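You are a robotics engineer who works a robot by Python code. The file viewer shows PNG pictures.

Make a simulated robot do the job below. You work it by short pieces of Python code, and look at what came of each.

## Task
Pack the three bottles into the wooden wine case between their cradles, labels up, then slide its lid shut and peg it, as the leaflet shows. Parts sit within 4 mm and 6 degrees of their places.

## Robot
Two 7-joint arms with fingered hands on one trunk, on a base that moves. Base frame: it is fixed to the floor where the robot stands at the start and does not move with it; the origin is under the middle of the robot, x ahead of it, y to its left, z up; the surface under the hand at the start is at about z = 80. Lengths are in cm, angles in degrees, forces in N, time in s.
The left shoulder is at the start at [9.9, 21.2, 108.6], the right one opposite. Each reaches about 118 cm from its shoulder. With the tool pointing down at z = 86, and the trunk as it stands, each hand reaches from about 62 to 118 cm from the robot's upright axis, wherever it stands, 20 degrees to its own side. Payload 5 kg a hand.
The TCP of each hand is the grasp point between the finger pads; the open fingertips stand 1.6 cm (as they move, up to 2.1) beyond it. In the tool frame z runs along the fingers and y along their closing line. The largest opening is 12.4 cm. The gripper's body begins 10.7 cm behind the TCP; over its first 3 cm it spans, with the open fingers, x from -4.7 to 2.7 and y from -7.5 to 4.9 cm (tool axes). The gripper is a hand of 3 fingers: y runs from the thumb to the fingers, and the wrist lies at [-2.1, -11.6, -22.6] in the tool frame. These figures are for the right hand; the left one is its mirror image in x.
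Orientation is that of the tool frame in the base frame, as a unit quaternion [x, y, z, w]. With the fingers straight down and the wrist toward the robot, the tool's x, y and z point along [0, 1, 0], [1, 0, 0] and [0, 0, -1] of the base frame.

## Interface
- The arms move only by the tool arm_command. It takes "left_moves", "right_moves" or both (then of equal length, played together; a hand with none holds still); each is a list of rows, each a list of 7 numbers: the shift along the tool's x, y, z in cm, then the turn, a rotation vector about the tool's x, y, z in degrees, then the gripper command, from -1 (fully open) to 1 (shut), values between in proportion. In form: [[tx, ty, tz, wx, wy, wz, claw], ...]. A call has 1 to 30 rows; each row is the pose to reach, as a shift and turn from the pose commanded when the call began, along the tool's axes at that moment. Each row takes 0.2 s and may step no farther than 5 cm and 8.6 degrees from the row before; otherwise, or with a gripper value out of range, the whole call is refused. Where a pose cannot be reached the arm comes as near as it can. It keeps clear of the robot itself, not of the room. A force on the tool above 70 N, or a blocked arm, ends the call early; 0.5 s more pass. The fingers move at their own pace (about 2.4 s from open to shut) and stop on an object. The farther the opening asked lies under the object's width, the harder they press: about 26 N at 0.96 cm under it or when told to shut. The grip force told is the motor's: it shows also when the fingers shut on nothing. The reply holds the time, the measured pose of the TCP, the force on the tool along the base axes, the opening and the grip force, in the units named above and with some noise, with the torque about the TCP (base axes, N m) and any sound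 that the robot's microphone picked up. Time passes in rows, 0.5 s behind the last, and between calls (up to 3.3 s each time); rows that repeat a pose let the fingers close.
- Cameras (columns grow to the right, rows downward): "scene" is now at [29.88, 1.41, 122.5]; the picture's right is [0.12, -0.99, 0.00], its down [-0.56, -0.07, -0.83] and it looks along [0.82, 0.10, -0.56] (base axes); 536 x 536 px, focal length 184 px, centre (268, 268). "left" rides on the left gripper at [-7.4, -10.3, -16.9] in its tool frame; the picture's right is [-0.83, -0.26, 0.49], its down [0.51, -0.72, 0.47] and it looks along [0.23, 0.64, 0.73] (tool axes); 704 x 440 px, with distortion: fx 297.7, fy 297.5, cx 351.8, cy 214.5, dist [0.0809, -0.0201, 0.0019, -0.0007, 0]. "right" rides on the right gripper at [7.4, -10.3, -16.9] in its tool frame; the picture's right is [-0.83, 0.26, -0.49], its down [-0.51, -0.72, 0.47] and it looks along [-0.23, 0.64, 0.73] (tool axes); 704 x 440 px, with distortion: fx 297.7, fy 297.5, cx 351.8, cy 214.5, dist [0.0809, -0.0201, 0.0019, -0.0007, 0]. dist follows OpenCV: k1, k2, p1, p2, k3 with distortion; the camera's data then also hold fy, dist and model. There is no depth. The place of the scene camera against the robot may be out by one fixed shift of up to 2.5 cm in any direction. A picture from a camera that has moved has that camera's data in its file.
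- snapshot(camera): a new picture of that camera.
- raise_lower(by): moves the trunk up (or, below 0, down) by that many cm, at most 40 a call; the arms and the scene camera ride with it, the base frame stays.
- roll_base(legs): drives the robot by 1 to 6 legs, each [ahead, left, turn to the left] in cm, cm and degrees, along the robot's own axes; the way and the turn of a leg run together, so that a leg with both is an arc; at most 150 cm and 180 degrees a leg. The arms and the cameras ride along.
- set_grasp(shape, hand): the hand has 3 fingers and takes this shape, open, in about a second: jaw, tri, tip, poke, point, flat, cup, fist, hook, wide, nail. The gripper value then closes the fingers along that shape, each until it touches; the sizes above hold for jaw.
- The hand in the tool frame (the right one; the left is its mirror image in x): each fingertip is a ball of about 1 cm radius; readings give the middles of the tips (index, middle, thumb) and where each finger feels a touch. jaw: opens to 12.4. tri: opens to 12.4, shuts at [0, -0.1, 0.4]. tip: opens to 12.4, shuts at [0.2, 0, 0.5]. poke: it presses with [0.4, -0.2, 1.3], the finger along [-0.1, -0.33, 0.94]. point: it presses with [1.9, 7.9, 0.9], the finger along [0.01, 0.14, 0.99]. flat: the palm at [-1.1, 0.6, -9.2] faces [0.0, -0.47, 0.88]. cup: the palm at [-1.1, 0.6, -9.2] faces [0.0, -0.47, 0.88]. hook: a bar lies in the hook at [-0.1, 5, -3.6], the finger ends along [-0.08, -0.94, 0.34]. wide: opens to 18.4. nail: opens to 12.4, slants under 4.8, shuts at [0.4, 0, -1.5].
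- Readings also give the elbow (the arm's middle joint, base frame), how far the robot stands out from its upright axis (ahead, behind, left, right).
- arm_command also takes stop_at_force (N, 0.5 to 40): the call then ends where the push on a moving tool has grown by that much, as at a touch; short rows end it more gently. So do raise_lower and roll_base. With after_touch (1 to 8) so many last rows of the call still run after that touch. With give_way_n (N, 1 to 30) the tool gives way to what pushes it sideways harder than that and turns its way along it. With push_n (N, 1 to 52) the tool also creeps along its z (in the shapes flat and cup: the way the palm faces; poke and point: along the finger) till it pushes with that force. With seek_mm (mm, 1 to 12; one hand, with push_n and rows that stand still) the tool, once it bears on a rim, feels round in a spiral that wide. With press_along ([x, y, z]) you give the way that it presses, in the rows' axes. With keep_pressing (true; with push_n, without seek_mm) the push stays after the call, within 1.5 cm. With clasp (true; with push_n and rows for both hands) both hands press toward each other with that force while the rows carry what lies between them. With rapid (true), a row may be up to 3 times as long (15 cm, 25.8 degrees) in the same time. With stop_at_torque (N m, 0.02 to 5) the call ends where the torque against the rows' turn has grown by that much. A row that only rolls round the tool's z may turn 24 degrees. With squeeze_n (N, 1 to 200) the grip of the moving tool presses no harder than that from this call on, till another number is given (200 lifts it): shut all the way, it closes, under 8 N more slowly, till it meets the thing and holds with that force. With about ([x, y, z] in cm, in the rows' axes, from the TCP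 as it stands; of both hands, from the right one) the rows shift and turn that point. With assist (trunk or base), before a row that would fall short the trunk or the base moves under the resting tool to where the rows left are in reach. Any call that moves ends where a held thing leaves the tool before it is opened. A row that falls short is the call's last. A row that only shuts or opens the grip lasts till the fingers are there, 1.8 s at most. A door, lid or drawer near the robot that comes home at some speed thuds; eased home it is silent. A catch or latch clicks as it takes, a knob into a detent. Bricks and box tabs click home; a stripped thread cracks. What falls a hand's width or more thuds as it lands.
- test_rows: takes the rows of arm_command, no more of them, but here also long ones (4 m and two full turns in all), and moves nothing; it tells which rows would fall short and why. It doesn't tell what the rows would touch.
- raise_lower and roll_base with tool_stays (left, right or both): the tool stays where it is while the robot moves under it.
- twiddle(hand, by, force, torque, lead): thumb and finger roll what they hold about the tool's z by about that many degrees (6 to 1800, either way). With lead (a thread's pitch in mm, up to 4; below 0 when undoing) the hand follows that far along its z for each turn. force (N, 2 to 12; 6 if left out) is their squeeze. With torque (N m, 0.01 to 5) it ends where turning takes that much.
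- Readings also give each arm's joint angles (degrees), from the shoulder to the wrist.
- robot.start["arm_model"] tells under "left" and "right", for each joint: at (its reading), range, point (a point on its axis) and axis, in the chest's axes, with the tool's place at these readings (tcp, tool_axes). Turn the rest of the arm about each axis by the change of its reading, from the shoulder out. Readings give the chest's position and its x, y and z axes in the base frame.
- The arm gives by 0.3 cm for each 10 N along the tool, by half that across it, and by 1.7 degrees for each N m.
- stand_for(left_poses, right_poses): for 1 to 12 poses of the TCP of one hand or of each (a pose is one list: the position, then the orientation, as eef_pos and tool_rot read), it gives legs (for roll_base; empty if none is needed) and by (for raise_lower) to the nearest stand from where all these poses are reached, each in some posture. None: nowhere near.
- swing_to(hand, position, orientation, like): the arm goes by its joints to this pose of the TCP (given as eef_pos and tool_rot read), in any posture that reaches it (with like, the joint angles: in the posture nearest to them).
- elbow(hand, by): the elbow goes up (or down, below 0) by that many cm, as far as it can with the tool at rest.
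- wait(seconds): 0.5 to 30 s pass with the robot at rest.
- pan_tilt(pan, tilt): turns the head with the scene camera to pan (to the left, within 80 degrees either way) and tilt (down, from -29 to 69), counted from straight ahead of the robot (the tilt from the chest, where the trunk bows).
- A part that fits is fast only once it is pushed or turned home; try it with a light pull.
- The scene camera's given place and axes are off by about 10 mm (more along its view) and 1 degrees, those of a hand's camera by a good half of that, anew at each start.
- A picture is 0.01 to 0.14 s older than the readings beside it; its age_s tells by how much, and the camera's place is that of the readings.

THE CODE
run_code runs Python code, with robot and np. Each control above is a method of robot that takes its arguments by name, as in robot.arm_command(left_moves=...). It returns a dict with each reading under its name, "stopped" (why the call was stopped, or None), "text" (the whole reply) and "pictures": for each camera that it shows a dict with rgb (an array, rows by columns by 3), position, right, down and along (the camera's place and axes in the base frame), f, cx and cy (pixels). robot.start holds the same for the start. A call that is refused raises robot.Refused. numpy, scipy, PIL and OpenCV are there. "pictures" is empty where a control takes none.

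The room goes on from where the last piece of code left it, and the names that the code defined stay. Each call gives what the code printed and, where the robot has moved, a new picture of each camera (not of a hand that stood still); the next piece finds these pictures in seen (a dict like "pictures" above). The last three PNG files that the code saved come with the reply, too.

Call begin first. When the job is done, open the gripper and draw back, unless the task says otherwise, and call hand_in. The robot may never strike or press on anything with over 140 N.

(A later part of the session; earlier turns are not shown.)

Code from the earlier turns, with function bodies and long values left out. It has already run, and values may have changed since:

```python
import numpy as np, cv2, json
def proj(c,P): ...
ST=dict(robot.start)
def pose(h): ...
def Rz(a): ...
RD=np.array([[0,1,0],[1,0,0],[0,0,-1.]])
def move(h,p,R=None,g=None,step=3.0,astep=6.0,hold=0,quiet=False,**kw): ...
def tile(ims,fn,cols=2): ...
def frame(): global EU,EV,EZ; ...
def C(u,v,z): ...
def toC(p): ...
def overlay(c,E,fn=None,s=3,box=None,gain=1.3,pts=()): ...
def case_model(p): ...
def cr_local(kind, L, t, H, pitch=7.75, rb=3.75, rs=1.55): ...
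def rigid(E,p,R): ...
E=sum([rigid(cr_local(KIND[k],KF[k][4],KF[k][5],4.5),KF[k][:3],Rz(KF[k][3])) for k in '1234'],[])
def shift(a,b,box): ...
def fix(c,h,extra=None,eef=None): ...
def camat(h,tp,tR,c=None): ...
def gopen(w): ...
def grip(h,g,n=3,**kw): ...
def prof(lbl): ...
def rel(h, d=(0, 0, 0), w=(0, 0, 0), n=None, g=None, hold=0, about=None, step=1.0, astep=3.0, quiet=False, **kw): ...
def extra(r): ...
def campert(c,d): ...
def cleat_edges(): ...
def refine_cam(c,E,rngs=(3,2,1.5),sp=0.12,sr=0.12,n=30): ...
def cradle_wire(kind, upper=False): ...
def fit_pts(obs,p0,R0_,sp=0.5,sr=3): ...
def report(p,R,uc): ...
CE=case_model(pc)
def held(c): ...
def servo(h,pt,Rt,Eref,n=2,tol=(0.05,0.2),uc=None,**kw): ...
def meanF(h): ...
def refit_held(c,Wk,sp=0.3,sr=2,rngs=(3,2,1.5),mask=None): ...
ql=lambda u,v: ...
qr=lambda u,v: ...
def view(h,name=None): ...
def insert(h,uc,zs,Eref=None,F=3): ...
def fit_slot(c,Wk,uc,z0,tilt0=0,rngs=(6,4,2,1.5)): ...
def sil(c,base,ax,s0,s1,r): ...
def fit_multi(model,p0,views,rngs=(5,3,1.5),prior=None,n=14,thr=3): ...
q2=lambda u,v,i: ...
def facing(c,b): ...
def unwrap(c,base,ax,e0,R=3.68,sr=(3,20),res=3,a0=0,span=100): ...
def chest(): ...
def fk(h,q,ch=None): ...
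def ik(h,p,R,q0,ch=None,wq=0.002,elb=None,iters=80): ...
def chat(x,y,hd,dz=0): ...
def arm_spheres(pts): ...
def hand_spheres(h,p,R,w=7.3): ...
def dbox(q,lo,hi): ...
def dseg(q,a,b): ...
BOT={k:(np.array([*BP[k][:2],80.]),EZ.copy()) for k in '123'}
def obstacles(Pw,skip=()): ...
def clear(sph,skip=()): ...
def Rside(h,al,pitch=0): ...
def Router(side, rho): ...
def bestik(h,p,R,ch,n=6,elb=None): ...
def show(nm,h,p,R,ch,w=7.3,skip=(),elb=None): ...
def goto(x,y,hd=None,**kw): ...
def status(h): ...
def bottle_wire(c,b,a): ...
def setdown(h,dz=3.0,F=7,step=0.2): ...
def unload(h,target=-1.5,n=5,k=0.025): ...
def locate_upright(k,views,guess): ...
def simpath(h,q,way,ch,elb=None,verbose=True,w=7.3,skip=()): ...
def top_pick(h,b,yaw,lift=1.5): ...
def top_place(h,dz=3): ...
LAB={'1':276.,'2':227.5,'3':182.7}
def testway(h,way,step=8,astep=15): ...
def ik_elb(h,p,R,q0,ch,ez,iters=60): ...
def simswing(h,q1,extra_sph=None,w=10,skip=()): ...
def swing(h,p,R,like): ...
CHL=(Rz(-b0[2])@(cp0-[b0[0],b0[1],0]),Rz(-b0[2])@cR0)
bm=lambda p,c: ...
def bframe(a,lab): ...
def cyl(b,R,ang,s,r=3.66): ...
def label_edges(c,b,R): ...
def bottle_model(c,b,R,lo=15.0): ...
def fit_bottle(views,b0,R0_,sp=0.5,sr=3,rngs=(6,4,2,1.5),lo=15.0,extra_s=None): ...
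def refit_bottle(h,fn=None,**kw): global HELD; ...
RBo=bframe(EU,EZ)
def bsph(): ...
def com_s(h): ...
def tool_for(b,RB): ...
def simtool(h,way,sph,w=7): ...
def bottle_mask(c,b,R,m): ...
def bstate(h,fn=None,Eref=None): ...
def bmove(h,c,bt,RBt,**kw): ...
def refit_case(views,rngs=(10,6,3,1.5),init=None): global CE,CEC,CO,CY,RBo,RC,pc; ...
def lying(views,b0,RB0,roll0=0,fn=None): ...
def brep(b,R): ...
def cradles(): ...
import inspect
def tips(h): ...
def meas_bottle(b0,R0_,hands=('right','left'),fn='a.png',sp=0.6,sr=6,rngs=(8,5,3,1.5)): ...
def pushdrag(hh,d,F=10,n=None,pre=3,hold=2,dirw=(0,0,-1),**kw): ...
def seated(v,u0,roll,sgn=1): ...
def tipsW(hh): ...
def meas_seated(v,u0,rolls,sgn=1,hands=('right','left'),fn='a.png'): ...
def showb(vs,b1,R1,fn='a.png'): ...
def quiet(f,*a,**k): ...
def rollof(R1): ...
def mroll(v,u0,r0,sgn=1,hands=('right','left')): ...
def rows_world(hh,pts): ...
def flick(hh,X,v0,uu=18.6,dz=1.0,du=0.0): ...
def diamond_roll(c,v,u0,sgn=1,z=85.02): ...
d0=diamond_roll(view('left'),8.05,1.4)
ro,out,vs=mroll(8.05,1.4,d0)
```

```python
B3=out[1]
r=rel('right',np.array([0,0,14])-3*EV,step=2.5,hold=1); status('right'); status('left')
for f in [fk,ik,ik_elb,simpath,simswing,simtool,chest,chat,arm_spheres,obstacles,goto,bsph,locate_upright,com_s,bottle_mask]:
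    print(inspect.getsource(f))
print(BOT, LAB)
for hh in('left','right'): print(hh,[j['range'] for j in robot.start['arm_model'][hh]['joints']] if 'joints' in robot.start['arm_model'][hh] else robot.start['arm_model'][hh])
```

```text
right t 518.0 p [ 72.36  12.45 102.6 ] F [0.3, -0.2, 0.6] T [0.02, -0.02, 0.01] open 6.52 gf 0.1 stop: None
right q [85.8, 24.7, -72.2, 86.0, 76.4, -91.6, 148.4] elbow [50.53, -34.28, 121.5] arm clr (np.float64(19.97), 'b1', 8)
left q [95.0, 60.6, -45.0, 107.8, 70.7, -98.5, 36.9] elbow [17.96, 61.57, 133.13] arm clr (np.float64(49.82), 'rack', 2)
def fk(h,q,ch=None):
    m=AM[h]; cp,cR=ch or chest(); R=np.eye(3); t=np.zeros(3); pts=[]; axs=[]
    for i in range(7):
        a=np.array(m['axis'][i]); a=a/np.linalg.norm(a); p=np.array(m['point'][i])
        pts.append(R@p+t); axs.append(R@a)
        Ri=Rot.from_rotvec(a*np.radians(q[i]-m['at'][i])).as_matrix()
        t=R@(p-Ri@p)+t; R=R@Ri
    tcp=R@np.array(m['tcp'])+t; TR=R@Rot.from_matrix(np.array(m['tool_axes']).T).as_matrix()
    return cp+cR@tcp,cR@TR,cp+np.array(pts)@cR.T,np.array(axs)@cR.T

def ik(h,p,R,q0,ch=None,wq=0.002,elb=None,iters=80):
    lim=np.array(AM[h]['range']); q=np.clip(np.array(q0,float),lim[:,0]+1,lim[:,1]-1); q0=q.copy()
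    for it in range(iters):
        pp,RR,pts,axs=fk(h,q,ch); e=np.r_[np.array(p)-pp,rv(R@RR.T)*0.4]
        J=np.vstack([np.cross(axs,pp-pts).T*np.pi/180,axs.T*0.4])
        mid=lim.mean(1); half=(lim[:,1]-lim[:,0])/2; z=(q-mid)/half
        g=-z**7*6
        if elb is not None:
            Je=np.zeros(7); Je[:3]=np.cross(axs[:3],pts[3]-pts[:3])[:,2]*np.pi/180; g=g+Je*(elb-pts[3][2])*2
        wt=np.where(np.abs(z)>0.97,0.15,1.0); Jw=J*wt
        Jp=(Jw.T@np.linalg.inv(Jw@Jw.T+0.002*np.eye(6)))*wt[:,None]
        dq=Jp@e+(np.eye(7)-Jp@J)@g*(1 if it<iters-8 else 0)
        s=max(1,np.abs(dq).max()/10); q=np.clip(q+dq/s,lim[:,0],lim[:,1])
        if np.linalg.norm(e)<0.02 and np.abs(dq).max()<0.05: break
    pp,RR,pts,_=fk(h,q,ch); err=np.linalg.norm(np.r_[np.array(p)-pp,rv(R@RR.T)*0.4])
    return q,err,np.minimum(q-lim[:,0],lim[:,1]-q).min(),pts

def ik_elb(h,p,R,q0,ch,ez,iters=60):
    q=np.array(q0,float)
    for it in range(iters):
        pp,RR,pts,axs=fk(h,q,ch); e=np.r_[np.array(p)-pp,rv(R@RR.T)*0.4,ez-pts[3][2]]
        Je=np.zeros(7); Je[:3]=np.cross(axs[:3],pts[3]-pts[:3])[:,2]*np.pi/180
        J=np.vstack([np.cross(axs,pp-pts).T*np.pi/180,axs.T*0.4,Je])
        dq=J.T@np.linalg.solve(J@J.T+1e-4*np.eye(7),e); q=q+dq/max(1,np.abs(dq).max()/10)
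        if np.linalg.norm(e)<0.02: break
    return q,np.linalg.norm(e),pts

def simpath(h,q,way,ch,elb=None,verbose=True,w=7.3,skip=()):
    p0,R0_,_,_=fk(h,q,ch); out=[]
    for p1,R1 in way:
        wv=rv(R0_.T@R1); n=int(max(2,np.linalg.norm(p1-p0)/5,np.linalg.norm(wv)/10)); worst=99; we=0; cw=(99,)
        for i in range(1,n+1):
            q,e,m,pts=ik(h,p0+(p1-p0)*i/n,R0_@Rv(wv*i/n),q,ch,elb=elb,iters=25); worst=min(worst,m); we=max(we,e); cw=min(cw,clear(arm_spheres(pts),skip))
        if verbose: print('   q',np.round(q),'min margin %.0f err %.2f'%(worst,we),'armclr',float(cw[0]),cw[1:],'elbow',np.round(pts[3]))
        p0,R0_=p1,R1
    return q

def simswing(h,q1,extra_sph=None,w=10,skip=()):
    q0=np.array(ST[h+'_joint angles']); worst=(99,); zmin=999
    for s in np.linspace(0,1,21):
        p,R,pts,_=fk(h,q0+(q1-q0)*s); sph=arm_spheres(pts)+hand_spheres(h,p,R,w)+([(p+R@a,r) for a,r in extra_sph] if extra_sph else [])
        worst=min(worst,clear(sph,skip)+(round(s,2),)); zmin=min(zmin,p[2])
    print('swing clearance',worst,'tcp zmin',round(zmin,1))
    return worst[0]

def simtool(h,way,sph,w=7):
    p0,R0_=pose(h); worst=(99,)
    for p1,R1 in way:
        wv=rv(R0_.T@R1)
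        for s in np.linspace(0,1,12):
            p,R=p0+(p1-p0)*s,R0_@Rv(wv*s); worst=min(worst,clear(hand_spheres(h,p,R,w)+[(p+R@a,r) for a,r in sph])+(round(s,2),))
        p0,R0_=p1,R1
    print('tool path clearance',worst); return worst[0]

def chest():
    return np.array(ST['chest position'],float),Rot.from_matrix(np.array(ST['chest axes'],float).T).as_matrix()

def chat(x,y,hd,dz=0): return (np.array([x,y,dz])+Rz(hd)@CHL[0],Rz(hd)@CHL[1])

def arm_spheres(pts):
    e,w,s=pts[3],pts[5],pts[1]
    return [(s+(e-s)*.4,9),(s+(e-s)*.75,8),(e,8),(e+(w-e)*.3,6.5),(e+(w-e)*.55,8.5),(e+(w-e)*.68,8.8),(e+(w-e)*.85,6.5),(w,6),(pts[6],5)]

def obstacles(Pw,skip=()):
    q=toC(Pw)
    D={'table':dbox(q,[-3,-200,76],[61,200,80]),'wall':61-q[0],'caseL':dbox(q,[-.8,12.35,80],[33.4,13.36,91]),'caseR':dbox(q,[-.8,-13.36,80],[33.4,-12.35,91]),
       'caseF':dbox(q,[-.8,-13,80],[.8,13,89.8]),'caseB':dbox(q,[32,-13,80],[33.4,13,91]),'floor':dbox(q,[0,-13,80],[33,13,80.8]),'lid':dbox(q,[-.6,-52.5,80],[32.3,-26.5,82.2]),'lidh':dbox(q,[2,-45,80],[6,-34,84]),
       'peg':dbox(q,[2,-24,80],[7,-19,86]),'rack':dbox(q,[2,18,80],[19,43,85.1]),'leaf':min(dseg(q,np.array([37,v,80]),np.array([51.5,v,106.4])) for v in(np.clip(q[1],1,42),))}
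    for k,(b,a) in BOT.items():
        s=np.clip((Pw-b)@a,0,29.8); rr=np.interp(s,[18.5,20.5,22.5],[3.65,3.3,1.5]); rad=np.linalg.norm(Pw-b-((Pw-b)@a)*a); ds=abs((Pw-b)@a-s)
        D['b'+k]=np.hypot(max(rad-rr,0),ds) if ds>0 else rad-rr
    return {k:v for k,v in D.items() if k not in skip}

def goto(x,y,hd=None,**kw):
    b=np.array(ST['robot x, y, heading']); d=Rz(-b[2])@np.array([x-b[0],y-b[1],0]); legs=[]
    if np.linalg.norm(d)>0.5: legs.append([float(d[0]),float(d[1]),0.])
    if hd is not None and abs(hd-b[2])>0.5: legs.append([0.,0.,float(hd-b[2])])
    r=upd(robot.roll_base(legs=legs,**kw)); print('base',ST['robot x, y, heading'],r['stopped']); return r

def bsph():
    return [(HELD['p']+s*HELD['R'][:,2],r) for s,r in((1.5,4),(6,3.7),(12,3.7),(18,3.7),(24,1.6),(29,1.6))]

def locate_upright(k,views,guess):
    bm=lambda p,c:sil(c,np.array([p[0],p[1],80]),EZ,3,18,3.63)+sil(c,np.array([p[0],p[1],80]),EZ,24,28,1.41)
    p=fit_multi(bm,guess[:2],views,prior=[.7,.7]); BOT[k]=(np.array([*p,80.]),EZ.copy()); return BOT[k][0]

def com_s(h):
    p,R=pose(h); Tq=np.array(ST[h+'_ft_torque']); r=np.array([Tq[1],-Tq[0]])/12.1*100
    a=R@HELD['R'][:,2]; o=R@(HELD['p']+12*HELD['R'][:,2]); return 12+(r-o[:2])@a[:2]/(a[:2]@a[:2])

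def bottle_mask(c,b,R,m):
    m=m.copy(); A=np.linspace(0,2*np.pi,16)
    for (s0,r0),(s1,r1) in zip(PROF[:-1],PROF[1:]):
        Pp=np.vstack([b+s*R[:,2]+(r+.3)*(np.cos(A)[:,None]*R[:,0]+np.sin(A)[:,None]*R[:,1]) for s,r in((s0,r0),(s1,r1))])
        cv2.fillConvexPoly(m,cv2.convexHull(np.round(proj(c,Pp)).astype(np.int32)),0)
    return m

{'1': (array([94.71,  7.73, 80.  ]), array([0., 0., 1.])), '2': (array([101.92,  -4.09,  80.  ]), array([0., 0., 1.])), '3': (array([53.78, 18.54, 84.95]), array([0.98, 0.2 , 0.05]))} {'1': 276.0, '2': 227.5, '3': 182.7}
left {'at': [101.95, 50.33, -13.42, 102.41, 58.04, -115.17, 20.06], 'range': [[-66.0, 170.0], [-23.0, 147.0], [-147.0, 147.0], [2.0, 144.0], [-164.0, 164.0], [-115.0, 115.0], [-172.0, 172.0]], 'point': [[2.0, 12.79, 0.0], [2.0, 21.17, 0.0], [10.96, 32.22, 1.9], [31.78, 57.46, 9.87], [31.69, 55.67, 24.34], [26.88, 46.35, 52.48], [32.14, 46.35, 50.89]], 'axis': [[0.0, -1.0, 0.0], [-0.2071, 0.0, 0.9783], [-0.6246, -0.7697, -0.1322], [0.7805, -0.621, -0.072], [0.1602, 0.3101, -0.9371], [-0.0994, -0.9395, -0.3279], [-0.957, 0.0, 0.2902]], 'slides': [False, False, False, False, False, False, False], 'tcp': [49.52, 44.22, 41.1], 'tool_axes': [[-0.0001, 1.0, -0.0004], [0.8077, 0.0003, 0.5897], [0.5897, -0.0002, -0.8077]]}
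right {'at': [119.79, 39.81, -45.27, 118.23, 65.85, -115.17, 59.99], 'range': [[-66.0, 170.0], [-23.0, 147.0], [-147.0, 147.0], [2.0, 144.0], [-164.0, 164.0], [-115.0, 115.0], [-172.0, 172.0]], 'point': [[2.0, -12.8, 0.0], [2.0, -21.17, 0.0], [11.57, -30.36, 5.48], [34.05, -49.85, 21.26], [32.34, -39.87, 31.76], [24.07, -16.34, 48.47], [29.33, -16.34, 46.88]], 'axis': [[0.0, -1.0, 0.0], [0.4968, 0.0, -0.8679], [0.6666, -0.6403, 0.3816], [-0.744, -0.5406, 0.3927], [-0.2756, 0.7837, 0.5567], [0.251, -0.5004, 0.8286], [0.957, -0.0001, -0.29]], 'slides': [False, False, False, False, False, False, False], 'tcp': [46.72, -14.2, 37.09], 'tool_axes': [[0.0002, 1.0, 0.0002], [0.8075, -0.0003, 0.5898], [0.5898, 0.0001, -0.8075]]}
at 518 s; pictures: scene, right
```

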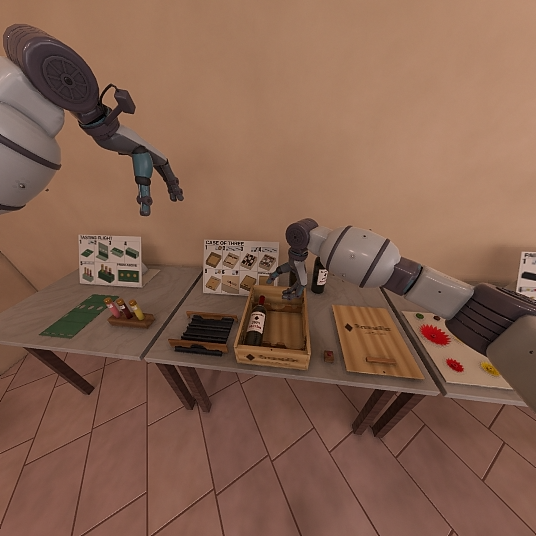

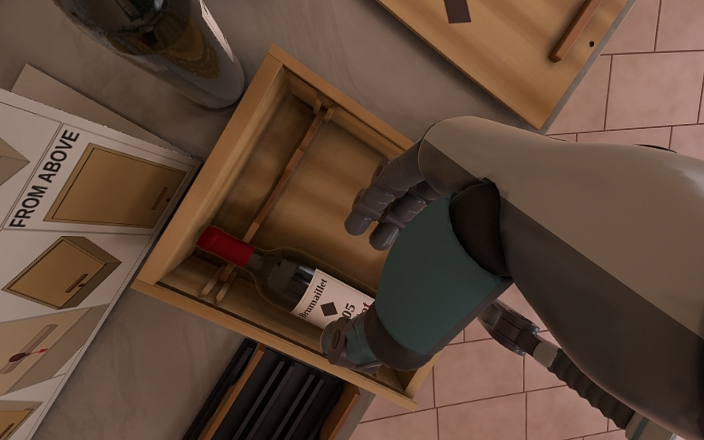

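```python
BOT['3']=(B3[0],B3[1][:,2].copy())
print(chest(), CHL, ST['trunk travel left (down, up)'])
RLf=Router(-1,45)
pf=C(1.45+11.4,-8,85.05)-0.5*RLf[:,2]
def basepose(u,v): P=C(u,v,0); return P[0],P[1]
for (bu,bv) in ((-56,6),):
    x_,y_=basepose(bu,bv); ch=chat(x_,y_,9)
    qf,e,m,pts=ik('left',pf,RLf,[80,18,-75,85,70,-88,152],ch); print('final',np.round(qf),e,m,pts[3])
    qa,e,m,pts=ik('left',pf+[0,0,12],RLf,qf,ch); print('above',np.round(qa),e,m,pts[3])
    for (hu,hv,hz) in ((15,0,115),(15,0,125),(25,0,115),(25,0,125),(10,-8,120),(20,-15,120),(20,10,120)):
        for al in (-20,-36,-55,-75):
            print((hu,hv,hz),al,end=' ')
            q=simpath('left',qa,[(C(hu,hv,hz),Rside('left',al,0))],ch)
```

```text
(array([  0.32,  -3.8 , 135.2 ]), array([[ 0.96, -0.16,  0.24],
       [ 0.15,  0.99,  0.04],
       [-0.25,  0.  ,  0.97]])) (array([  1.64,   0.05, 134.96]), array([[ 0.97,  0.  ,  0.26],
       [-0.  ,  1.  , -0.  ],
       [-0.26,  0.  ,  0.97]])) [-53.0, 3.3]
final [ 67.  15. -67.  84.  57. -89. 149.] 0.0004285631599087912 22.544753045242174 [ 34.13  44.54 107.01]
above [ 78.  17. -69.  90.  67. -94. 156.] 1.4320469928704282e-05 16.21677860098177 [ 37.71  46.9  114.36]
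(15, 0, 115) -20    q [ 30.   2. -38. 117. -53. -62. 137.] min margin 12 err 0.00 armclr 14.5 ('caseL', 5) elbow [13. 31. 89.]
(15, 0, 115) -36    q [ 29.   7. -33. 120. -31. -49. 127.] min margin 14 err 0.00 armclr 13.86 ('caseL', 5) elbow [12. 36. 89.]
(15, 0, 115) -55    q [ 33.  18. -31. 119.   0. -36. 114.] min margin 17 err 0.00 armclr 14.06 ('caseL', 5) elbow [13. 45. 92.]
(15, 0, 115) -75    q [ 47.  34. -42. 111.  39. -19.  99.] min margin 19 err 0.00 armclr 17.18 ('caseL', 5) elbow [ 18.  57. 101.]
(15, 0, 125) -20    q [ 40.   2. -40. 122. -45. -73. 130.] min margin 9 err 0.00 armclr 17.15 ('caseL', 4) elbow [21. 32. 92.]
(15, 0, 125) -36    q [ 40.   9. -35. 125. -24. -62. 124.] min margin 14 err 0.00 armclr 17.45 ('caseL', 4) elbow [20. 38. 93.]
(15, 0, 125) -55    q [ 42.  18. -31. 123.   5. -48. 115.] min margin 16 err 0.00 armclr 18.94 ('caseL', 5) elbow [19. 46. 95.]
(15, 0, 125) -75    q [ 52.  31. -37. 116.  42. -31. 100.] min margin 18 err 0.00 armclr 20.37 ('caseL', 4) elbow [ 21.  57. 103.]
(25, 0, 115) -20    q [ 38.  -0. -34. 104. -49. -56. 139.] min margin 14 err 0.00 armclr 9.36 ('caseL', 5) elbow [20. 31. 92.]
(25, 0, 115) -36    q [ 38.   5. -30. 107. -27. -43. 127.] min margin 15 err 0.00 armclr 8.59 ('caseL', 5) elbow [19. 35. 92.]
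(25, 0, 115) -55    q [ 43.  17. -32. 104.   6. -30. 113.] min margin 18 err 0.00 armclr 10.55 ('caseL', 5) elbow [20. 45. 95.]
(25, 0, 115) -75    q [ 61.  33. -53.  95.  54. -10.  91.] min margin 20 err 0.00 armclr 16.23 ('caseL', 5) elbow [ 25.  58. 107.]
(25, 0, 125) -20    q [ 48.   1. -36. 108. -41. -67. 133.] min margin 13 err 0.00 armclr 13.68 ('caseL', 4) elbow [26. 33. 96.]
(25, 0, 125) -36    q [ 47.   7. -32. 111. -20. -55. 125.] min margin 15 err 0.00 armclr 14.0 ('caseL', 4) elbow [25. 38. 96.]
(25, 0, 125) -55    q [ 50.  17. -32. 109.  10. -41. 113.] min margin 17 err 0.00 armclr 17.04 ('caseL', 4) elbow [25. 46. 99.]
(25, 0, 125) -75    q [ 63.  31. -44. 100.  54. -23.  91.] min margin 20 err 0.00 armclr 20.49 ('caseL', 4) elbow [ 27.  57. 108.]
(10, -8, 120) -20    q [ 35.  -3. -49. 118. -57. -74. 135.] min margin 7 err 0.00 armclr 16.84 ('caseL', 3) elbow [17. 27. 91.]
(10, -8, 120) -36    q [ 34.   3. -44. 123. -38. -61. 129.] min margin 13 err 0.00 armclr 16.81 ('caseL', 4) elbow [16. 33. 90.]
(10, -8, 120) -55    q [ 36.  11. -38. 124.  -9. -48. 118.] min margin 16 err 0.00 armclr 16.2 ('caseL', 5) elbow [16. 40. 91.]
(10, -8, 120) -75    q [ 45.  23. -40. 119.  26. -33. 105.] min margin 18 err 0.00 armclr 16.02 ('caseL', 5) elbow [20. 50. 97.]
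(20, -15, 120) -20    q [ 47.  -8. -49.  99. -55. -72. 144.] min margin 11 err 0.00 armclr 14.21 ('caseF', 4) elbow [26. 25. 96.]
(20, -15, 120) -36    q [ 44.  -3. -44. 105. -39. -57. 134.] min margin 14 err 0.00 armclr 13.61 ('caseF', 4) elbow [24. 28. 94.]
(20, -15, 120) -55    q [ 46.   4. -40. 106. -10. -42. 120.] min margin 16 err 0.00 armclr 11.27 ('caseL', 4) elbow [24. 35. 95.]
(20, -15, 120) -75    q [ 55.  15. -45. 101.  27. -27. 103.] min margin 19 err 0.00 armclr 12.29 ('caseL', 4) elbow [ 28.  44. 100.]
(20, 10, 120) -20    q [ 35.   8. -29. 119. -37. -61. 130.] min margin 13 err 0.00 armclr 14.22 ('caseL', 5) elbow [16. 38. 91.]
(20, 10, 120) -36    q [ 35.  16. -25. 120. -14. -49. 122.] min margin 15 err 0.00 armclr 16.25 ('caseL', 5) elbow [15. 44. 92.]
(20, 10, 120) -55    q [ 40.  28. -26. 116.  17. -34. 111.] min margin 17 err 0.00 armclr 20.04 ('rack', 4) elbow [15. 54. 97.]
(20, 10, 120) -75    q [ 58.  46. -49. 106.  67. -12.  85.] min margin 20 err 0.00 armclr 20.27 ('caseL', 5) elbow [ 18.  66. 111.]
at 518 s; pictures: none, as the robot has not moved
```

```python
bx,by=basepose(-56,6); ch=chat(bx,by,9); print(bx,by)
q0=np.array(ST['right_joint angles'])
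b1w=BOT['1'][0]
for y1 in (60,80,100,120):
    print('yaw',y1)
    q=simpath('right',q0,[(np.array([70,-5,125.]),Rz(0)@RD),(b1w+[0,0,36],Rz(y1)@RD),(b1w+[0,0,27.3],Rz(y1)@RD),(b1w+[0,0,50],Rz(y1)@RD),(C(18,0,132),Rz(y1-106)@RD)],ch)
```

```text
-2.550774439105223 8.080858400901132
yaw 60
   q [121.  57. -93. 114.  68. -81.  67.] min margin 24 err 0.00 armclr 23.25 ('b1', 8) elbow [ 38. -46. 142.]
   q [103.  25. -77.  48.  99. -66. -33.] min margin 38 err 0.00 armclr 19.36 ('wall', 8) elbow [ 51. -22. 133.]
   q [ 96.  25. -75.  47.  96. -61. -35.] min margin 45 err 0.00 armclr 12.17 ('b1', 8) elbow [ 51. -22. 128.]
   q [110.  21. -71.  40.  97. -76. -33.] min margin 38 err 0.00 armclr 17.47 ('b1', 8) elbow [ 51. -19. 140.]
   q [ 137.   22. -110.   92.   87. -101.  117.] min margin 14 err 0.00 armclr 22.95 ('wall', 8) elbow [ 45. -21. 158.]
yaw 80
   q [121.  57. -93. 114.  68. -81.  67.] min margin 24 err 0.00 armclr 23.25 ('b1', 8) elbow [ 38. -46. 142.]
   q [103.  16. -71.  28. 105. -79. -62.] min margin 26 err 0.00 armclr 16.48 ('wall', 8) elbow [ 52. -15. 134.]
   q [ 97.  16. -68.  27. 102. -75. -65.] min margin 25 err 0.00 armclr 11.71 ('b2', 8) elbow [ 52. -15. 129.]
   q [114.   7. -65.   9. 100. -89. -67.] min margin 7 err 0.31 armclr 16.48 ('wall', 8) elbow [ 51.  -8. 144.]
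   q [ 120.  -19. -118.    2.   92. -113.   43.] min margin 0 err 18.53 armclr 17.12 ('wall', 8) elbow [ 44.  13. 144.]
yaw 100
   q [121.  57. -93. 114.  68. -81.  67.] min margin 24 err 0.00 armclr 23.25 ('b1', 8) elbow [ 38. -46. 142.]
   q [107.   5. -69.   4. 106. -91. -90.] min margin 2 err 1.99 armclr 15.37 ('wall', 7) elbow [ 52.  -6. 137.]
   q [101.   5. -66.   4. 103. -87. -94.] min margin 2 err 2.00 armclr 11.88 ('b2', 8) elbow [ 52.  -6. 133.]
   q [115.   5. -63.   4. 101. -97. -86.] min margin 2 err 3.13 armclr 15.31 ('wall', 7) elbow [ 51.  -6. 145.]
   q [123.  34. -89. 101.  70. -92.  80.] min margin 8 err 0.12 armclr 17.01 ('wall', 7) elbow [ 47. -30. 147.]
yaw 120
   q [121.  57. -93. 114.  68. -81.  67.] min margin 24 err 0.00 armclr 23.25 ('b1', 8) elbow [ 38. -46. 142.]
   q [ 105.    9.  -71.   14.  107.  -97. -102.] min margin 2 err 4.59 armclr 15.35 ('wall', 7) elbow [ 52.  -9. 136.]
   q [ 100.    9.  -70.   14.  105.  -93. -105.] min margin 2 err 4.56 armclr 12.24 ('b1', 8) elbow [ 52.  -9. 132.]
   q [ 113.    9.  -67.   14.  105. -103.  -97.] min margin 2 err 5.76 armclr 15.22 ('wall', 7) elbow [ 51.  -9. 143.]
   q [118.  38. -82. 102.  72. -84.  60.] min margin 2 err 2.90 armclr 17.02 ('wall', 7) elbow [ 47. -32. 144.]
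at 518 s; pictures: none, as the robot has not moved
```

```python
for (bu,bv) in ((-50,6),(-46,4),(-50,0)):
    bx,by=basepose(bu,bv); ch=chat(bx,by,9); print('BASE',bu,bv,bx,by)
    qf,e,m,pts=ik('left',pf,RLf,[80,18,-75,85,70,-88,152],ch); print('final',np.round(qf),e,m,pts[3])
    for al in (-45,-55):
        q=simpath('left',qf,[(pf+[0,0,12],RLf),(C(22,-3,115),Rside('left',al,0))],ch)
    for y1 in (70,):
        q=simpath('right',q0,[(np.array([70,-5,125.]),Rz(0)@RD),(b1w+[0,0,36],Rz(y1)@RD),(b1w+[0,0,27.3],Rz(y1)@RD),(b1w+[0,0,50],Rz(y1)@RD),(C(22,-3,131),Rz(y1-100)@RD)],ch)
print(ST['stands out'])
```

```text
BASE -50 6 3.382388296713226 8.973931718325476
final [ 61.  16. -63.  94.  51. -95. 153.] 1.1462895638061059e-05 19.05615892017417 [ 36.36  45.94 102.93]
   q [  69.   17.  -61.  100.   60. -102.  159.] min margin 13 err 0.00 armclr 11.59 ('caseL', 4) elbow [ 40.  47. 109.]
   q [ 32.   9. -33. 117. -19. -43. 121.] min margin 14 err 0.00 armclr 8.58 ('caseL', 5) elbow [20. 38. 90.]
   q [  69.   17.  -61.  100.   60. -102.  159.] min margin 13 err 0.00 armclr 11.59 ('caseL', 4) elbow [ 40.  47. 109.]
   q [ 35.  15. -33. 116.  -2. -37. 114.] min margin 15 err 0.00 armclr 9.12 ('caseL', 5) elbow [21. 43. 92.]
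   q [122.  62. -93. 123.  69. -84.  71.] min margin 21 err 0.00 armclr 19.18 ('b1', 8) elbow [ 41. -47. 142.]
   q [101.  32. -76.  61. 102. -68. -36.] min margin 26 err 0.00 armclr 17.95 ('wall', 8) elbow [ 55. -27. 132.]
   q [ 94.  32. -74.  61.  99. -64. -38.] min margin 49 err 0.00 armclr 12.17 ('b1', 8) elbow [ 55. -27. 128.]
   q [109.  29. -71.  55. 101. -79. -34.] min margin 36 err 0.00 armclr 17.47 ('b1', 8) elbow [ 56. -24. 139.]
   q [ 133.   32. -103.  102.   78.  -98.  104.] min margin 17 err 0.00 armclr 21.17 ('wall', 8) elbow [ 51. -27. 154.]
BASE -46 4 7.6355212264003045 7.5915930180022215
final [ 56.  19. -60. 101.  49. -97. 154.] 1.2145395137293485e-05 17.53851050835388 [ 37.45  46.34 100.81]
   q [  66.   20.  -60.  107.   60. -104.  162.] min margin 10 err 0.00 armclr 10.7 ('caseL', 4) elbow [ 42.  48. 107.]
   q [ 28.  11. -32. 123. -19. -44. 120.] min margin 11 err 0.00 armclr 8.23 ('caseL', 5) elbow [20. 38. 89.]
   q [  66.   20.  -60.  107.   60. -104.  162.] min margin 10 err 0.00 armclr 10.7 ('caseL', 4) elbow [ 42.  48. 107.]
   q [ 30.  17. -31. 122.  -2. -38. 114.] min margin 12 err 0.00 armclr 8.82 ('caseL', 5) elbow [21. 43. 91.]
   q [124.  62. -93. 129.  70. -86.  76.] min margin 15 err 0.01 armclr 16.01 ('b1', 8) elbow [ 45. -49. 143.]
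   q [101.  36. -78.  71. 101. -65. -29.] min margin 20 err 0.00 armclr 17.95 ('wall', 8) elbow [ 59. -31. 133.]
   q [ 94.  36. -77.  71.  98. -61. -31.] min margin 52 err 0.00 armclr 12.17 ('b1', 8) elbow [ 58. -31. 128.]
   q [108.  33. -72.  66. 102. -76. -27.] min margin 39 err 0.00 armclr 17.47 ('b1', 8) elbow [ 59. -29. 138.]
   q [ 136.   31. -104.  107.   81.  -98.  110.] min margin 17 err 0.00 armclr 21.17 ('wall', 8) elbow [ 54. -28. 156.]
BASE -50 0 4.275461614137569 3.040768982507026
final [ 61.  23. -64.  98.  55. -92. 152.] 1.2683040597630979e-05 20.013325075399422 [ 35.63  45.61 104.58]
   q [  70.   24.  -63.  104.   64. -100.  158.] min margin 14 err 0.00 armclr 12.36 ('caseL', 4) elbow [ 39.  47. 110.]
   q [ 30.  14. -28. 120. -12. -41. 119.] min margin 15 err 0.00 armclr 8.82 ('caseL', 5) elbow [18. 37. 90.]
   q [  70.   24.  -63.  104.   64. -100.  158.] min margin 14 err 0.00 armclr 12.36 ('caseL', 4) elbow [ 39.  47. 110.]
   q [ 33.  21. -29. 118.   5. -34. 112.] min margin 16 err 0.00 armclr 9.43 ('caseL', 5) elbow [19. 42. 92.]
   q [124.  55. -95. 123.  69. -85.  78.] min margin 21 err 0.00 armclr 17.46 ('b1', 8) elbow [ 45. -49. 144.]
   q [101.  28. -77.  61. 101. -66. -32.] min margin 26 err 0.00 armclr 17.95 ('wall', 8) elbow [ 57. -30. 133.]
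   q [ 95.  28. -76.  61.  97. -62. -34.] min margin 51 err 0.00 armclr 12.17 ('b1', 8) elbow [ 57. -30. 128.]
   q [109.  25. -71.  56. 100. -77. -30.] min margin 38 err 0.00 armclr 17.47 ('b1', 8) elbow [ 58. -27. 139.]
   q [ 134.   25. -104.   99.   80.  -98.  108.] min margin 17 err 0.00 armclr 21.17 ('wall', 8) elbow [ 53. -28. 155.]
[83.8, 26.0, 71.1, 47.1]
at 518 s; pictures: none, as the robot has not moved
```

```python
way=[(np.array([66,5,118.]),Router(1,25)),(np.array([68,-12,126.]),Rz(0)@RD)]
testway('right',way); simtool('right',way,[])
for p_,R_ in way: r=move('right',p_,R_,g=gopen(5.0),step=3,astep=7)
status('right')
bx,by=basepose(-51,3); r=goto(bx,by,9.0); status('right'); status('left'); print(pose('right')[0],pose('left')[0])
```

```text
9 rows: every row is in reach
right fingertips at the last pose, as now bent (base frame): [[72.2, -10.7, 125.5], [72.2, -13.1, 125.5], [63.5, -11.9, 125.7]]
tool path clearance (np.float64(9.0), 'caseR', 11, np.float64(0.0))
right t 519.9 p [ 66.07   4.96 117.85] F [-0.3, -0.3, 0.5] T [0.0, 0.02, -0.01] open 4.94 gf 0.0 stop: None
   err [ 0.07 -0.04 -0.15] [ 0.15 -0.07 -0.23]
right t 523.1 p [ 67.93 -11.72 126.22] F [-0.2, -0.3, -0.4] T [-0.01, 0.04, 0.01] open 4.94 gf 0.0 stop: None
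   err [-0.07  0.28  0.22] [-0.16  0.    0.16]
right q [124.8, 52.9, -96.8, 117.9, 69.8, -82.5, 74.9] elbow [40.49, -54.99, 145.52] arm clr (np.float64(47.61), 'b1', 8)
base [3.35, 5.52, 8.9] None
right q [124.8, 52.9, -96.8, 117.9, 69.8, -82.5, 75.0] elbow [44.43, -45.53, 145.39] arm clr (np.float64(41.84), 'b1', 8)
left q [94.8, 60.6, -45.0, 107.8, 70.6, -98.5, 36.8] elbow [21.94, 70.99, 133.04] arm clr (np.float64(48.33), 'table', 2)
[ 71.84  -2.22 126.07] [ 63.52  51.52 137.  ]
at 525 s; pictures: scene, right, left
```

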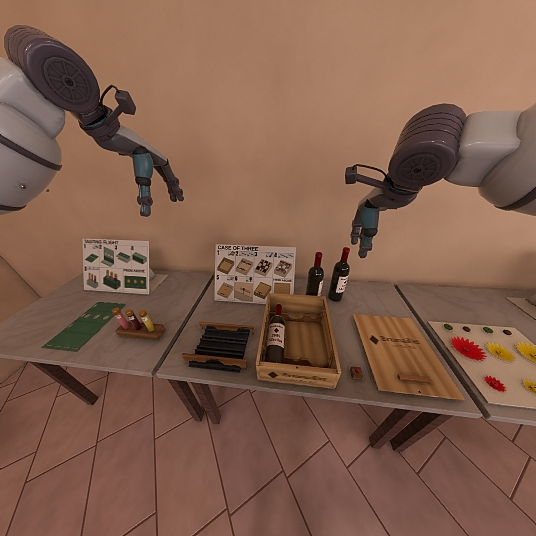

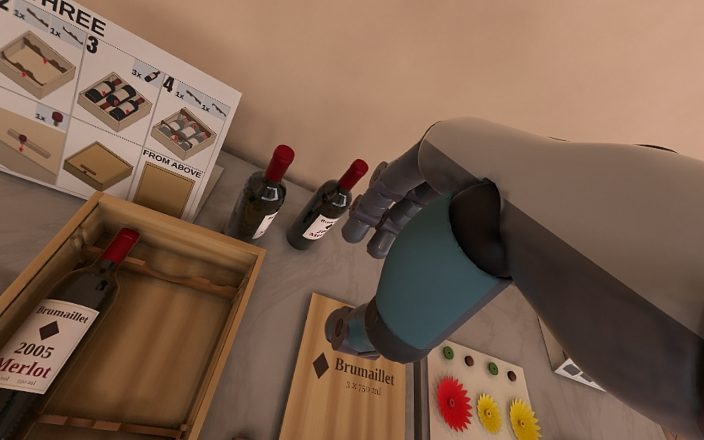

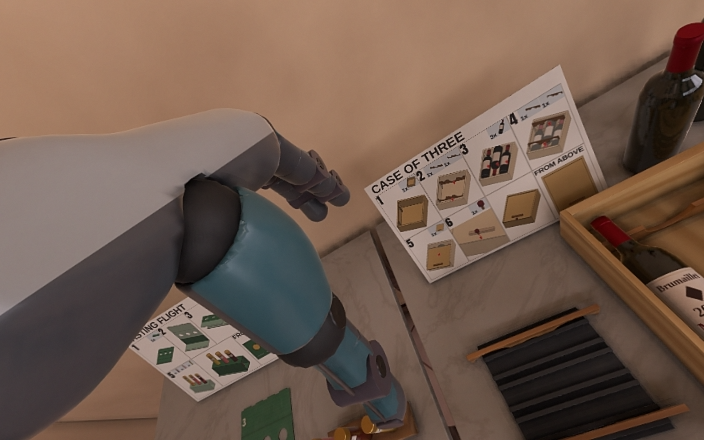

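```python
cA=view('right'); cB=view('left')
way=[(b1w+[-8,-6,44],Rz(40)@RD),(b1w+[0,0,40],Rz(68)@RD)]
testway('right',way+[(b1w+[0,0,27.3],Rz(68)@RD),(b1w+[0,0,48],Rz(68)@RD),(C(22,-3,131),Rz(-32)@RD)]); simtool('right',way,[])
for p_,R_ in way: r=move('right',p_,R_,step=3,astep=7,hold=2)
status('right')
cC=view('right')
cA2=refine_cam(cA,CE); cC2=refine_cam(cC,CE)
print(locate_upright('1',[cA2,cC2],b1w), locate_upright('2',[cA2,cC2],BOT['2'][0]))
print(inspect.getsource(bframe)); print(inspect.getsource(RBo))
def Rup(az): return np.array([Rz(az)[:,0],Rz(az)[:,1],EZ]).T
E=[]
for k in '12':
    bb,RR=fit_bottle([cA2,cC2],BOT[k][0],Rup(LAB[k]),sp=0.1,sr=1.5,rngs=(3,2,1.5),lo=3); print(k,bb,RR[:,2],np.degrees(np.arctan2(RR[1,0],RR[0,0]))%360)
    E+=bottle_wire(cC2,BOT[k][0],EZ)+label_edges(cC2,BOT[k][0],Rup(LAB[k]))
overlay(cC2,E+CE,'a.png',2)
```

```text
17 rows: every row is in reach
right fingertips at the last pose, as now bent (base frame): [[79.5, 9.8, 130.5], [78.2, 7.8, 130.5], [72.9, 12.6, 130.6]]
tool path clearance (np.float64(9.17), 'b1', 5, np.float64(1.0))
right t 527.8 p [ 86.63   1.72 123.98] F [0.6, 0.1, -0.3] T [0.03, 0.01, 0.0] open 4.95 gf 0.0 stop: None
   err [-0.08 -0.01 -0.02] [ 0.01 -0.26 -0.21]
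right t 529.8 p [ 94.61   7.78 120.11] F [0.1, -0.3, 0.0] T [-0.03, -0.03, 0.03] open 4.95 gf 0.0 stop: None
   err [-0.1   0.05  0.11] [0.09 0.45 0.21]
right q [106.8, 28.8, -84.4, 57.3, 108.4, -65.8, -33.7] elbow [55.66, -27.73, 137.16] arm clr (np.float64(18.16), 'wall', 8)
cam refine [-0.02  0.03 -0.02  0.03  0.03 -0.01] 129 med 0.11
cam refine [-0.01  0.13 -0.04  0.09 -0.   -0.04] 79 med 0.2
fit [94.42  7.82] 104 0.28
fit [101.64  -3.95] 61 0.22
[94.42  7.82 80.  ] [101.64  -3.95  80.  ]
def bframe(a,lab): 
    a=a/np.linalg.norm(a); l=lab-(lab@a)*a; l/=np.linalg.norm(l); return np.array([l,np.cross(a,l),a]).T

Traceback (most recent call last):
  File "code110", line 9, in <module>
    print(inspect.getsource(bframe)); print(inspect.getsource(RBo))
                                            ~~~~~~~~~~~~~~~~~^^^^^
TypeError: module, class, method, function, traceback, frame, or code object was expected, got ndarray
at 530 s; pictures: scene, right
```

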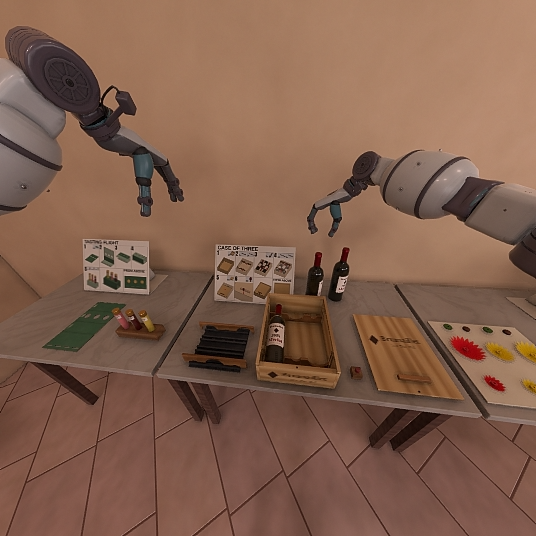

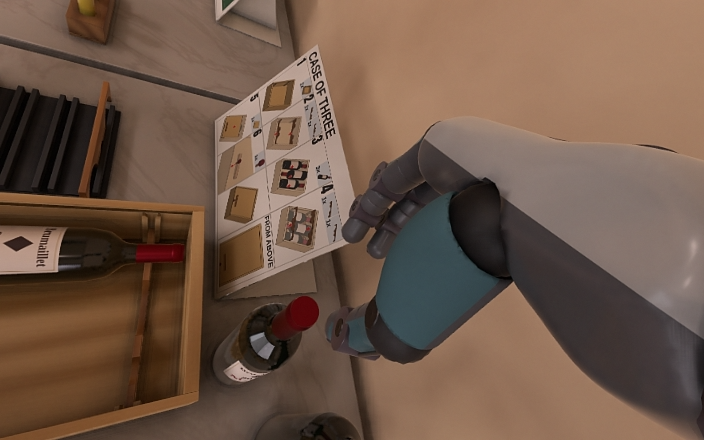

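```python
def Rup(az): return np.array([Rz(az)[:,0],Rz(az)[:,1],EZ]).T
print(locate_upright('1',[cA,cC],b1w), locate_upright('2',[cA,cC],BOT['2'][0]))
ims=[]
for c in (cA,cC):
    E=[]
    for k in '12': E+=bottle_wire(c,BOT[k][0],EZ)+label_edges(c,BOT[k][0],Rup(LAB[k]))
    ims.append(overlay(c,E+CE,None,4,box=(150,130,420,440) ))
tile(ims,'a.png',2)
for k in '12':
    bb,RR=fit_bottle([cA,cC],BOT[k][0],Rup(LAB[k]),sp=0.1,sr=1.5,rngs=(3,2,1.5),lo=3); print(k,bb,RR[:,2],np.degrees(np.arctan2(RR[1,0],RR[0,0]))%360)
```

```text
fit [94.59  7.77] 101 0.26
fit [102.09  -4.09] 59 0.14
[94.59  7.77 80.  ] [102.09  -4.09  80.  ]
bottle fit d [-0.01 -0.01  0.01 -0.12  0.33  0.24] 107 0.21
1 [94.51  7.74 80.01] [0.01 0.   1.  ] 276.24245920281027
bottle fit d [-0.12  0.   -0.09 -0.18 -0.35  0.12] 91 0.09
2 [102.05  -4.12  79.91] [-0.01  0.    1.  ] 227.62285015744104
at 530 s; pictures: none, as the robot has not moved
```

View a.png

```text
The path a.png is not an absolute path, it should start with `/`. Maybe you meant /a.png?
```

```python
BOT['1']=(np.array([94.6,7.77,80.]),EZ.copy()); BOT['2']=(np.array([101.97,-4.09,80.]),EZ.copy()); b1w=BOT['1'][0]
pA=pf+[0,0,12]; PH=C(22,-3,115); ALH=-50; RH=Rside('left',ALH,0)
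way=[(C(14,20,120),Router(-1,15)),(pA,RLf)]
qL=np.array(ST['left_joint angles'])
simpath('left',qL,way+[(pf,RLf),(pA,RLf),(PH-10*RH[:,2],RH),(PH,RH),(pA,RLf)],chest())
simtool('left',way+[(PH-10*RH[:,2],RH)],[],w=11)
testway('left',way+[(pf,RLf),(pA,RLf),(PH-10*RH[:,2],RH)])
```

```text
q [ 132.   38. -114.  106.   99.  -98.  151.] min margin 14 err 0.00 armclr 42.15 ('b1', 8) elbow [ 34.  59. 152.]
   q [ 99.  25. -99. 100.  85. -72. 165.] min margin 7 err 0.02 armclr 22.68 ('caseR', 8) elbow [ 44.  51. 130.]
   q [ 81.  24. -91.  94.  71. -74. 161.] min margin 8 err 0.00 armclr 12.2 ('caseL', 5) elbow [ 41.  49. 117.]
   q [ 83.  25. -79. 100.  74. -87. 162.] min margin 10 err 0.00 armclr 16.37 ('caseL', 5) elbow [ 42.  50. 119.]
   q [ 25.  24. -24. 126.   0. -36. 116.] min margin 10 err 0.00 armclr 15.56 ('caseL', 5) elbow [12. 47. 92.]
   q [ 31.  11. -27. 116.  -3. -37. 110.] min margin 23 err 0.00 armclr 8.79 ('caseL', 5) elbow [18. 37. 90.]
   q [  66.   18.  -57.  100.   59. -104.  155.] min margin 6 err 0.01 armclr 10.19 ('caseL', 5) elbow [ 38.  45. 108.]
tool path clearance (np.float64(6.76), 'b3', 11, np.float64(0.0))
23 rows: every row is in reach
left fingertips at the last pose, as now bent (base frame): [[75.2, 22.6, 116.3], [75.3, 22.6, 113.9], [64.0, 13.5, 115.1]]
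at 530 s; pictures: scene
```

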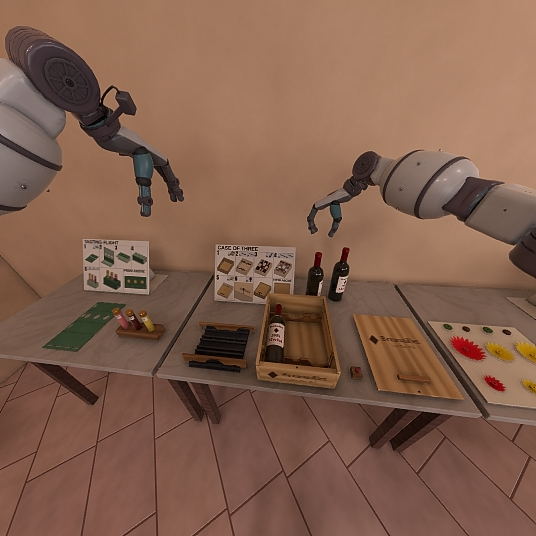

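```python
for p_,R_ in way: r=move('left',p_,R_,g=gopen(9.0),step=3,astep=7,hold=1); status('left')
cD=view('left'); overlay(cD,CE+cradles()+bottle_wire(cD,B3[0],B3[1][:,2]),'a.png',2)
testway('left',[(pf,RLf),(pA,RLf),(PH-10*RH[:,2],RH)])
```

```text
left t 533.8 p [ 64.63  32.29 119.88] F [-0.7, 0.2, 0.3] T [-0.05, 0.0, 0.01] open 8.98 gf 0.1 stop: None
   err [ 0.04 -0.05 -0.12] [0.01 0.21 0.09]
left q [119.1, 40.8, -96.3, 105.9, 91.8, -110.0, 152.5] elbow [35.43, 61.09, 143.97] arm clr (np.float64(42.1), 'b1', 8)
left t 536.9 p [67.46  4.73 97.63] F [0.0, 0.2, -0.5] T [-0.03, 0.04, 0.01] open 8.98 gf 0.1 stop: None
   err [-0.1  -0.1   0.23] [ 0.1  -0.06 -0.34]
left q [99.5, 24.7, -99.8, 100.2, 85.6, -71.6, 165.3] elbow [44.37, 50.62, 130.54] arm clr (np.float64(22.75), 'caseR', 8)
11 rows: every row is in reach
left fingertips at the last pose, as now bent (base frame): [[73.9, 21.6, 116.1], [74.0, 21.7, 113.7], [65.5, 14.6, 114.9]]
at 537 s; pictures: scene, left, a.png
```

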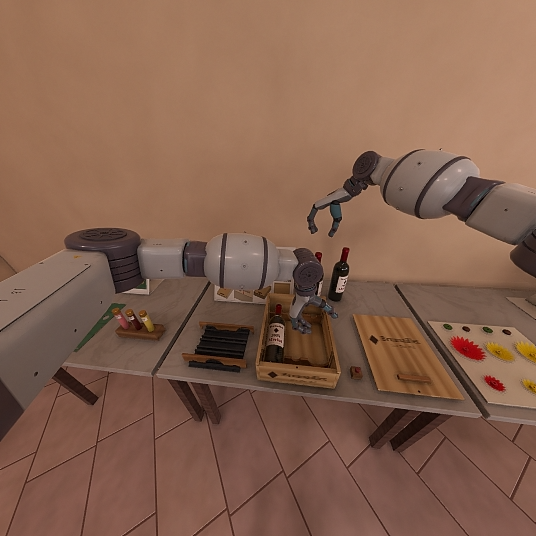

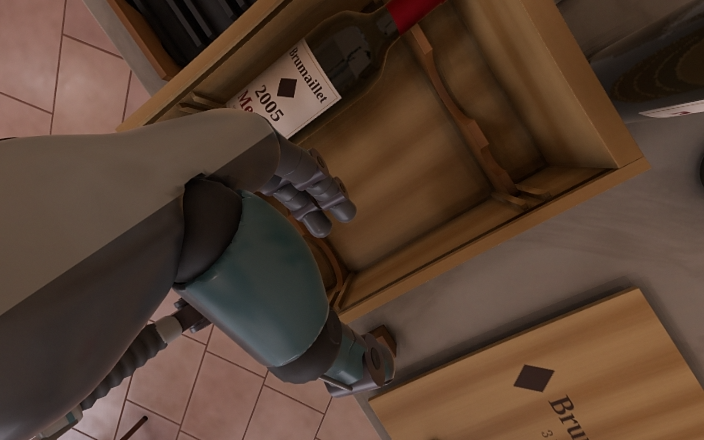

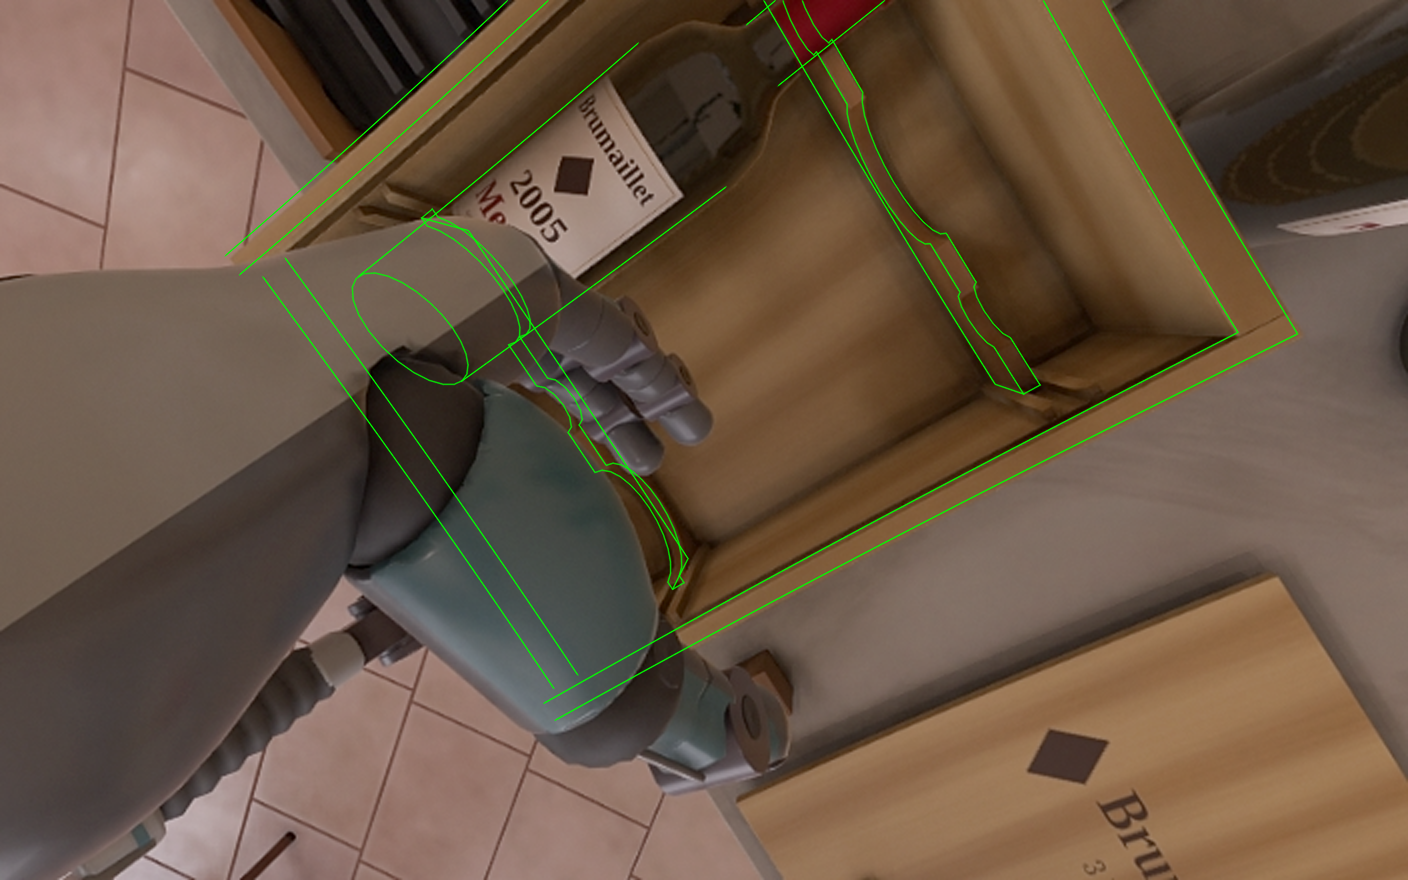

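```python
r=move('left',PH-11*RH[:,2],RH,g=gopen(10.5),step=3,astep=6,hold=1); status('left')
qL=np.array(ST['left_joint angles'])
simpath('left',qL,[(PH,RH),(pA+[0,0,1],RLf),(pf,RLf)],chest())
testway('left',[(PH,RH),(pA+[0,0,1],RLf),(pf,RLf)])
for s in (6,11,14):
    print(s,clear(hand_spheres('left',PH-s*RH[:,2],RH,10.5)))
```

```text
left t 540.8 p [ 68.81  19.18 114.99] F [-0.9, -0.3, 0.7] T [0.01, -0.02, 0.01] open 10.59 gf 0.1 stop: None
   err [-0.04 -0.04 -0.01] [-0.21 -0.26  0.06]
left q [44.3, 46.3, -51.9, 126.3, -23.9, -41.8, 162.6] elbow [17.0, 62.06, 105.56] arm clr (np.float64(17.02), 'caseL', 7)
   q [ 38.  21. -38. 116. -13. -39. 131.] min margin 22 err 0.00 armclr 9.96 ('caseL', 5) elbow [21. 45. 94.]
   q [  65.   18.  -56.  100.   58. -106.  155.] min margin 7 err 0.01 armclr 11.05 ('caseL', 5) elbow [ 38.  45. 107.]
   q [ 59.  19. -61.  94.  52. -94. 150.] min margin 16 err 0.00 armclr 7.55 ('caseL', 4) elbow [ 35.  44. 103.]
11 rows: every row is in reach
left fingertips at the last pose, as now bent (base frame): [[68.1, 9.1, 80.6], [65.8, 8.7, 80.6], [68.3, 0.2, 89.6]]
6 (np.float64(18.0), 'caseL', 17)
11 (np.float64(18.37), 'caseL', 17)
14 (np.float64(18.97), 'caseL', 17)
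at 541 s; pictures: scene, left
```

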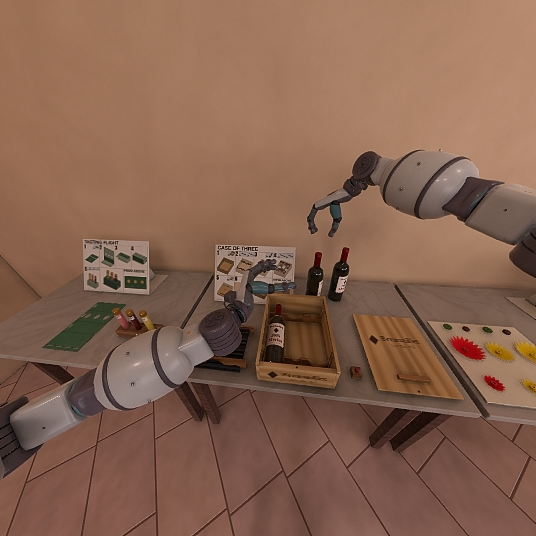

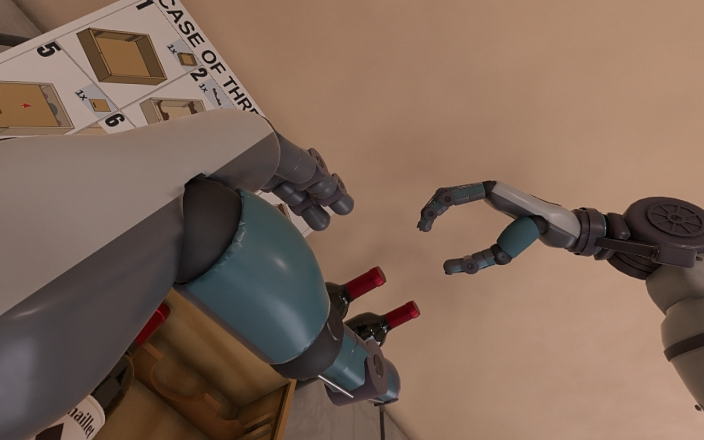

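```python
top_pick('right',b1w,68,lift=1.5)
print(ST['right_touch'],ST['right_opening'],ST['right_grip_force'])
```

```text
right t 545.8 p [ 94.6    7.55 107.45] F [-0.5, 0.5, 0.7] T [-0.05, 0.01, 0.03] open 4.95 gf 0.0 stop: None
   err [ 0.06 -0.08  0.15] [-0.04 -0.23 -0.15]
right t 548.8 p [ 94.61   7.58 107.4 ] F [-0.1, 1.2, -0.6] T [0.03, -0.05, 0.04] open 2.16 gf 18.0 stop: None
[[0.78, 1.5, 0.46], [-0.9, 1.35, 0.38], [-0.02, -1.1, 0.31]]
right t 551.4 p [ 94.66   7.39 108.98] F [-0.1, -0.5, -11.9] T [0.01, 0.0, 0.0] open 1.82 gf 26.1 stop: None
[0.06, 0.03, -12.06]
[[0.79, 1.54, 0.51], [-0.77, 1.4, 0.62], [0.12, -1.13, 0.29]] 1.82 26.1
at 551 s; pictures: scene, right
```

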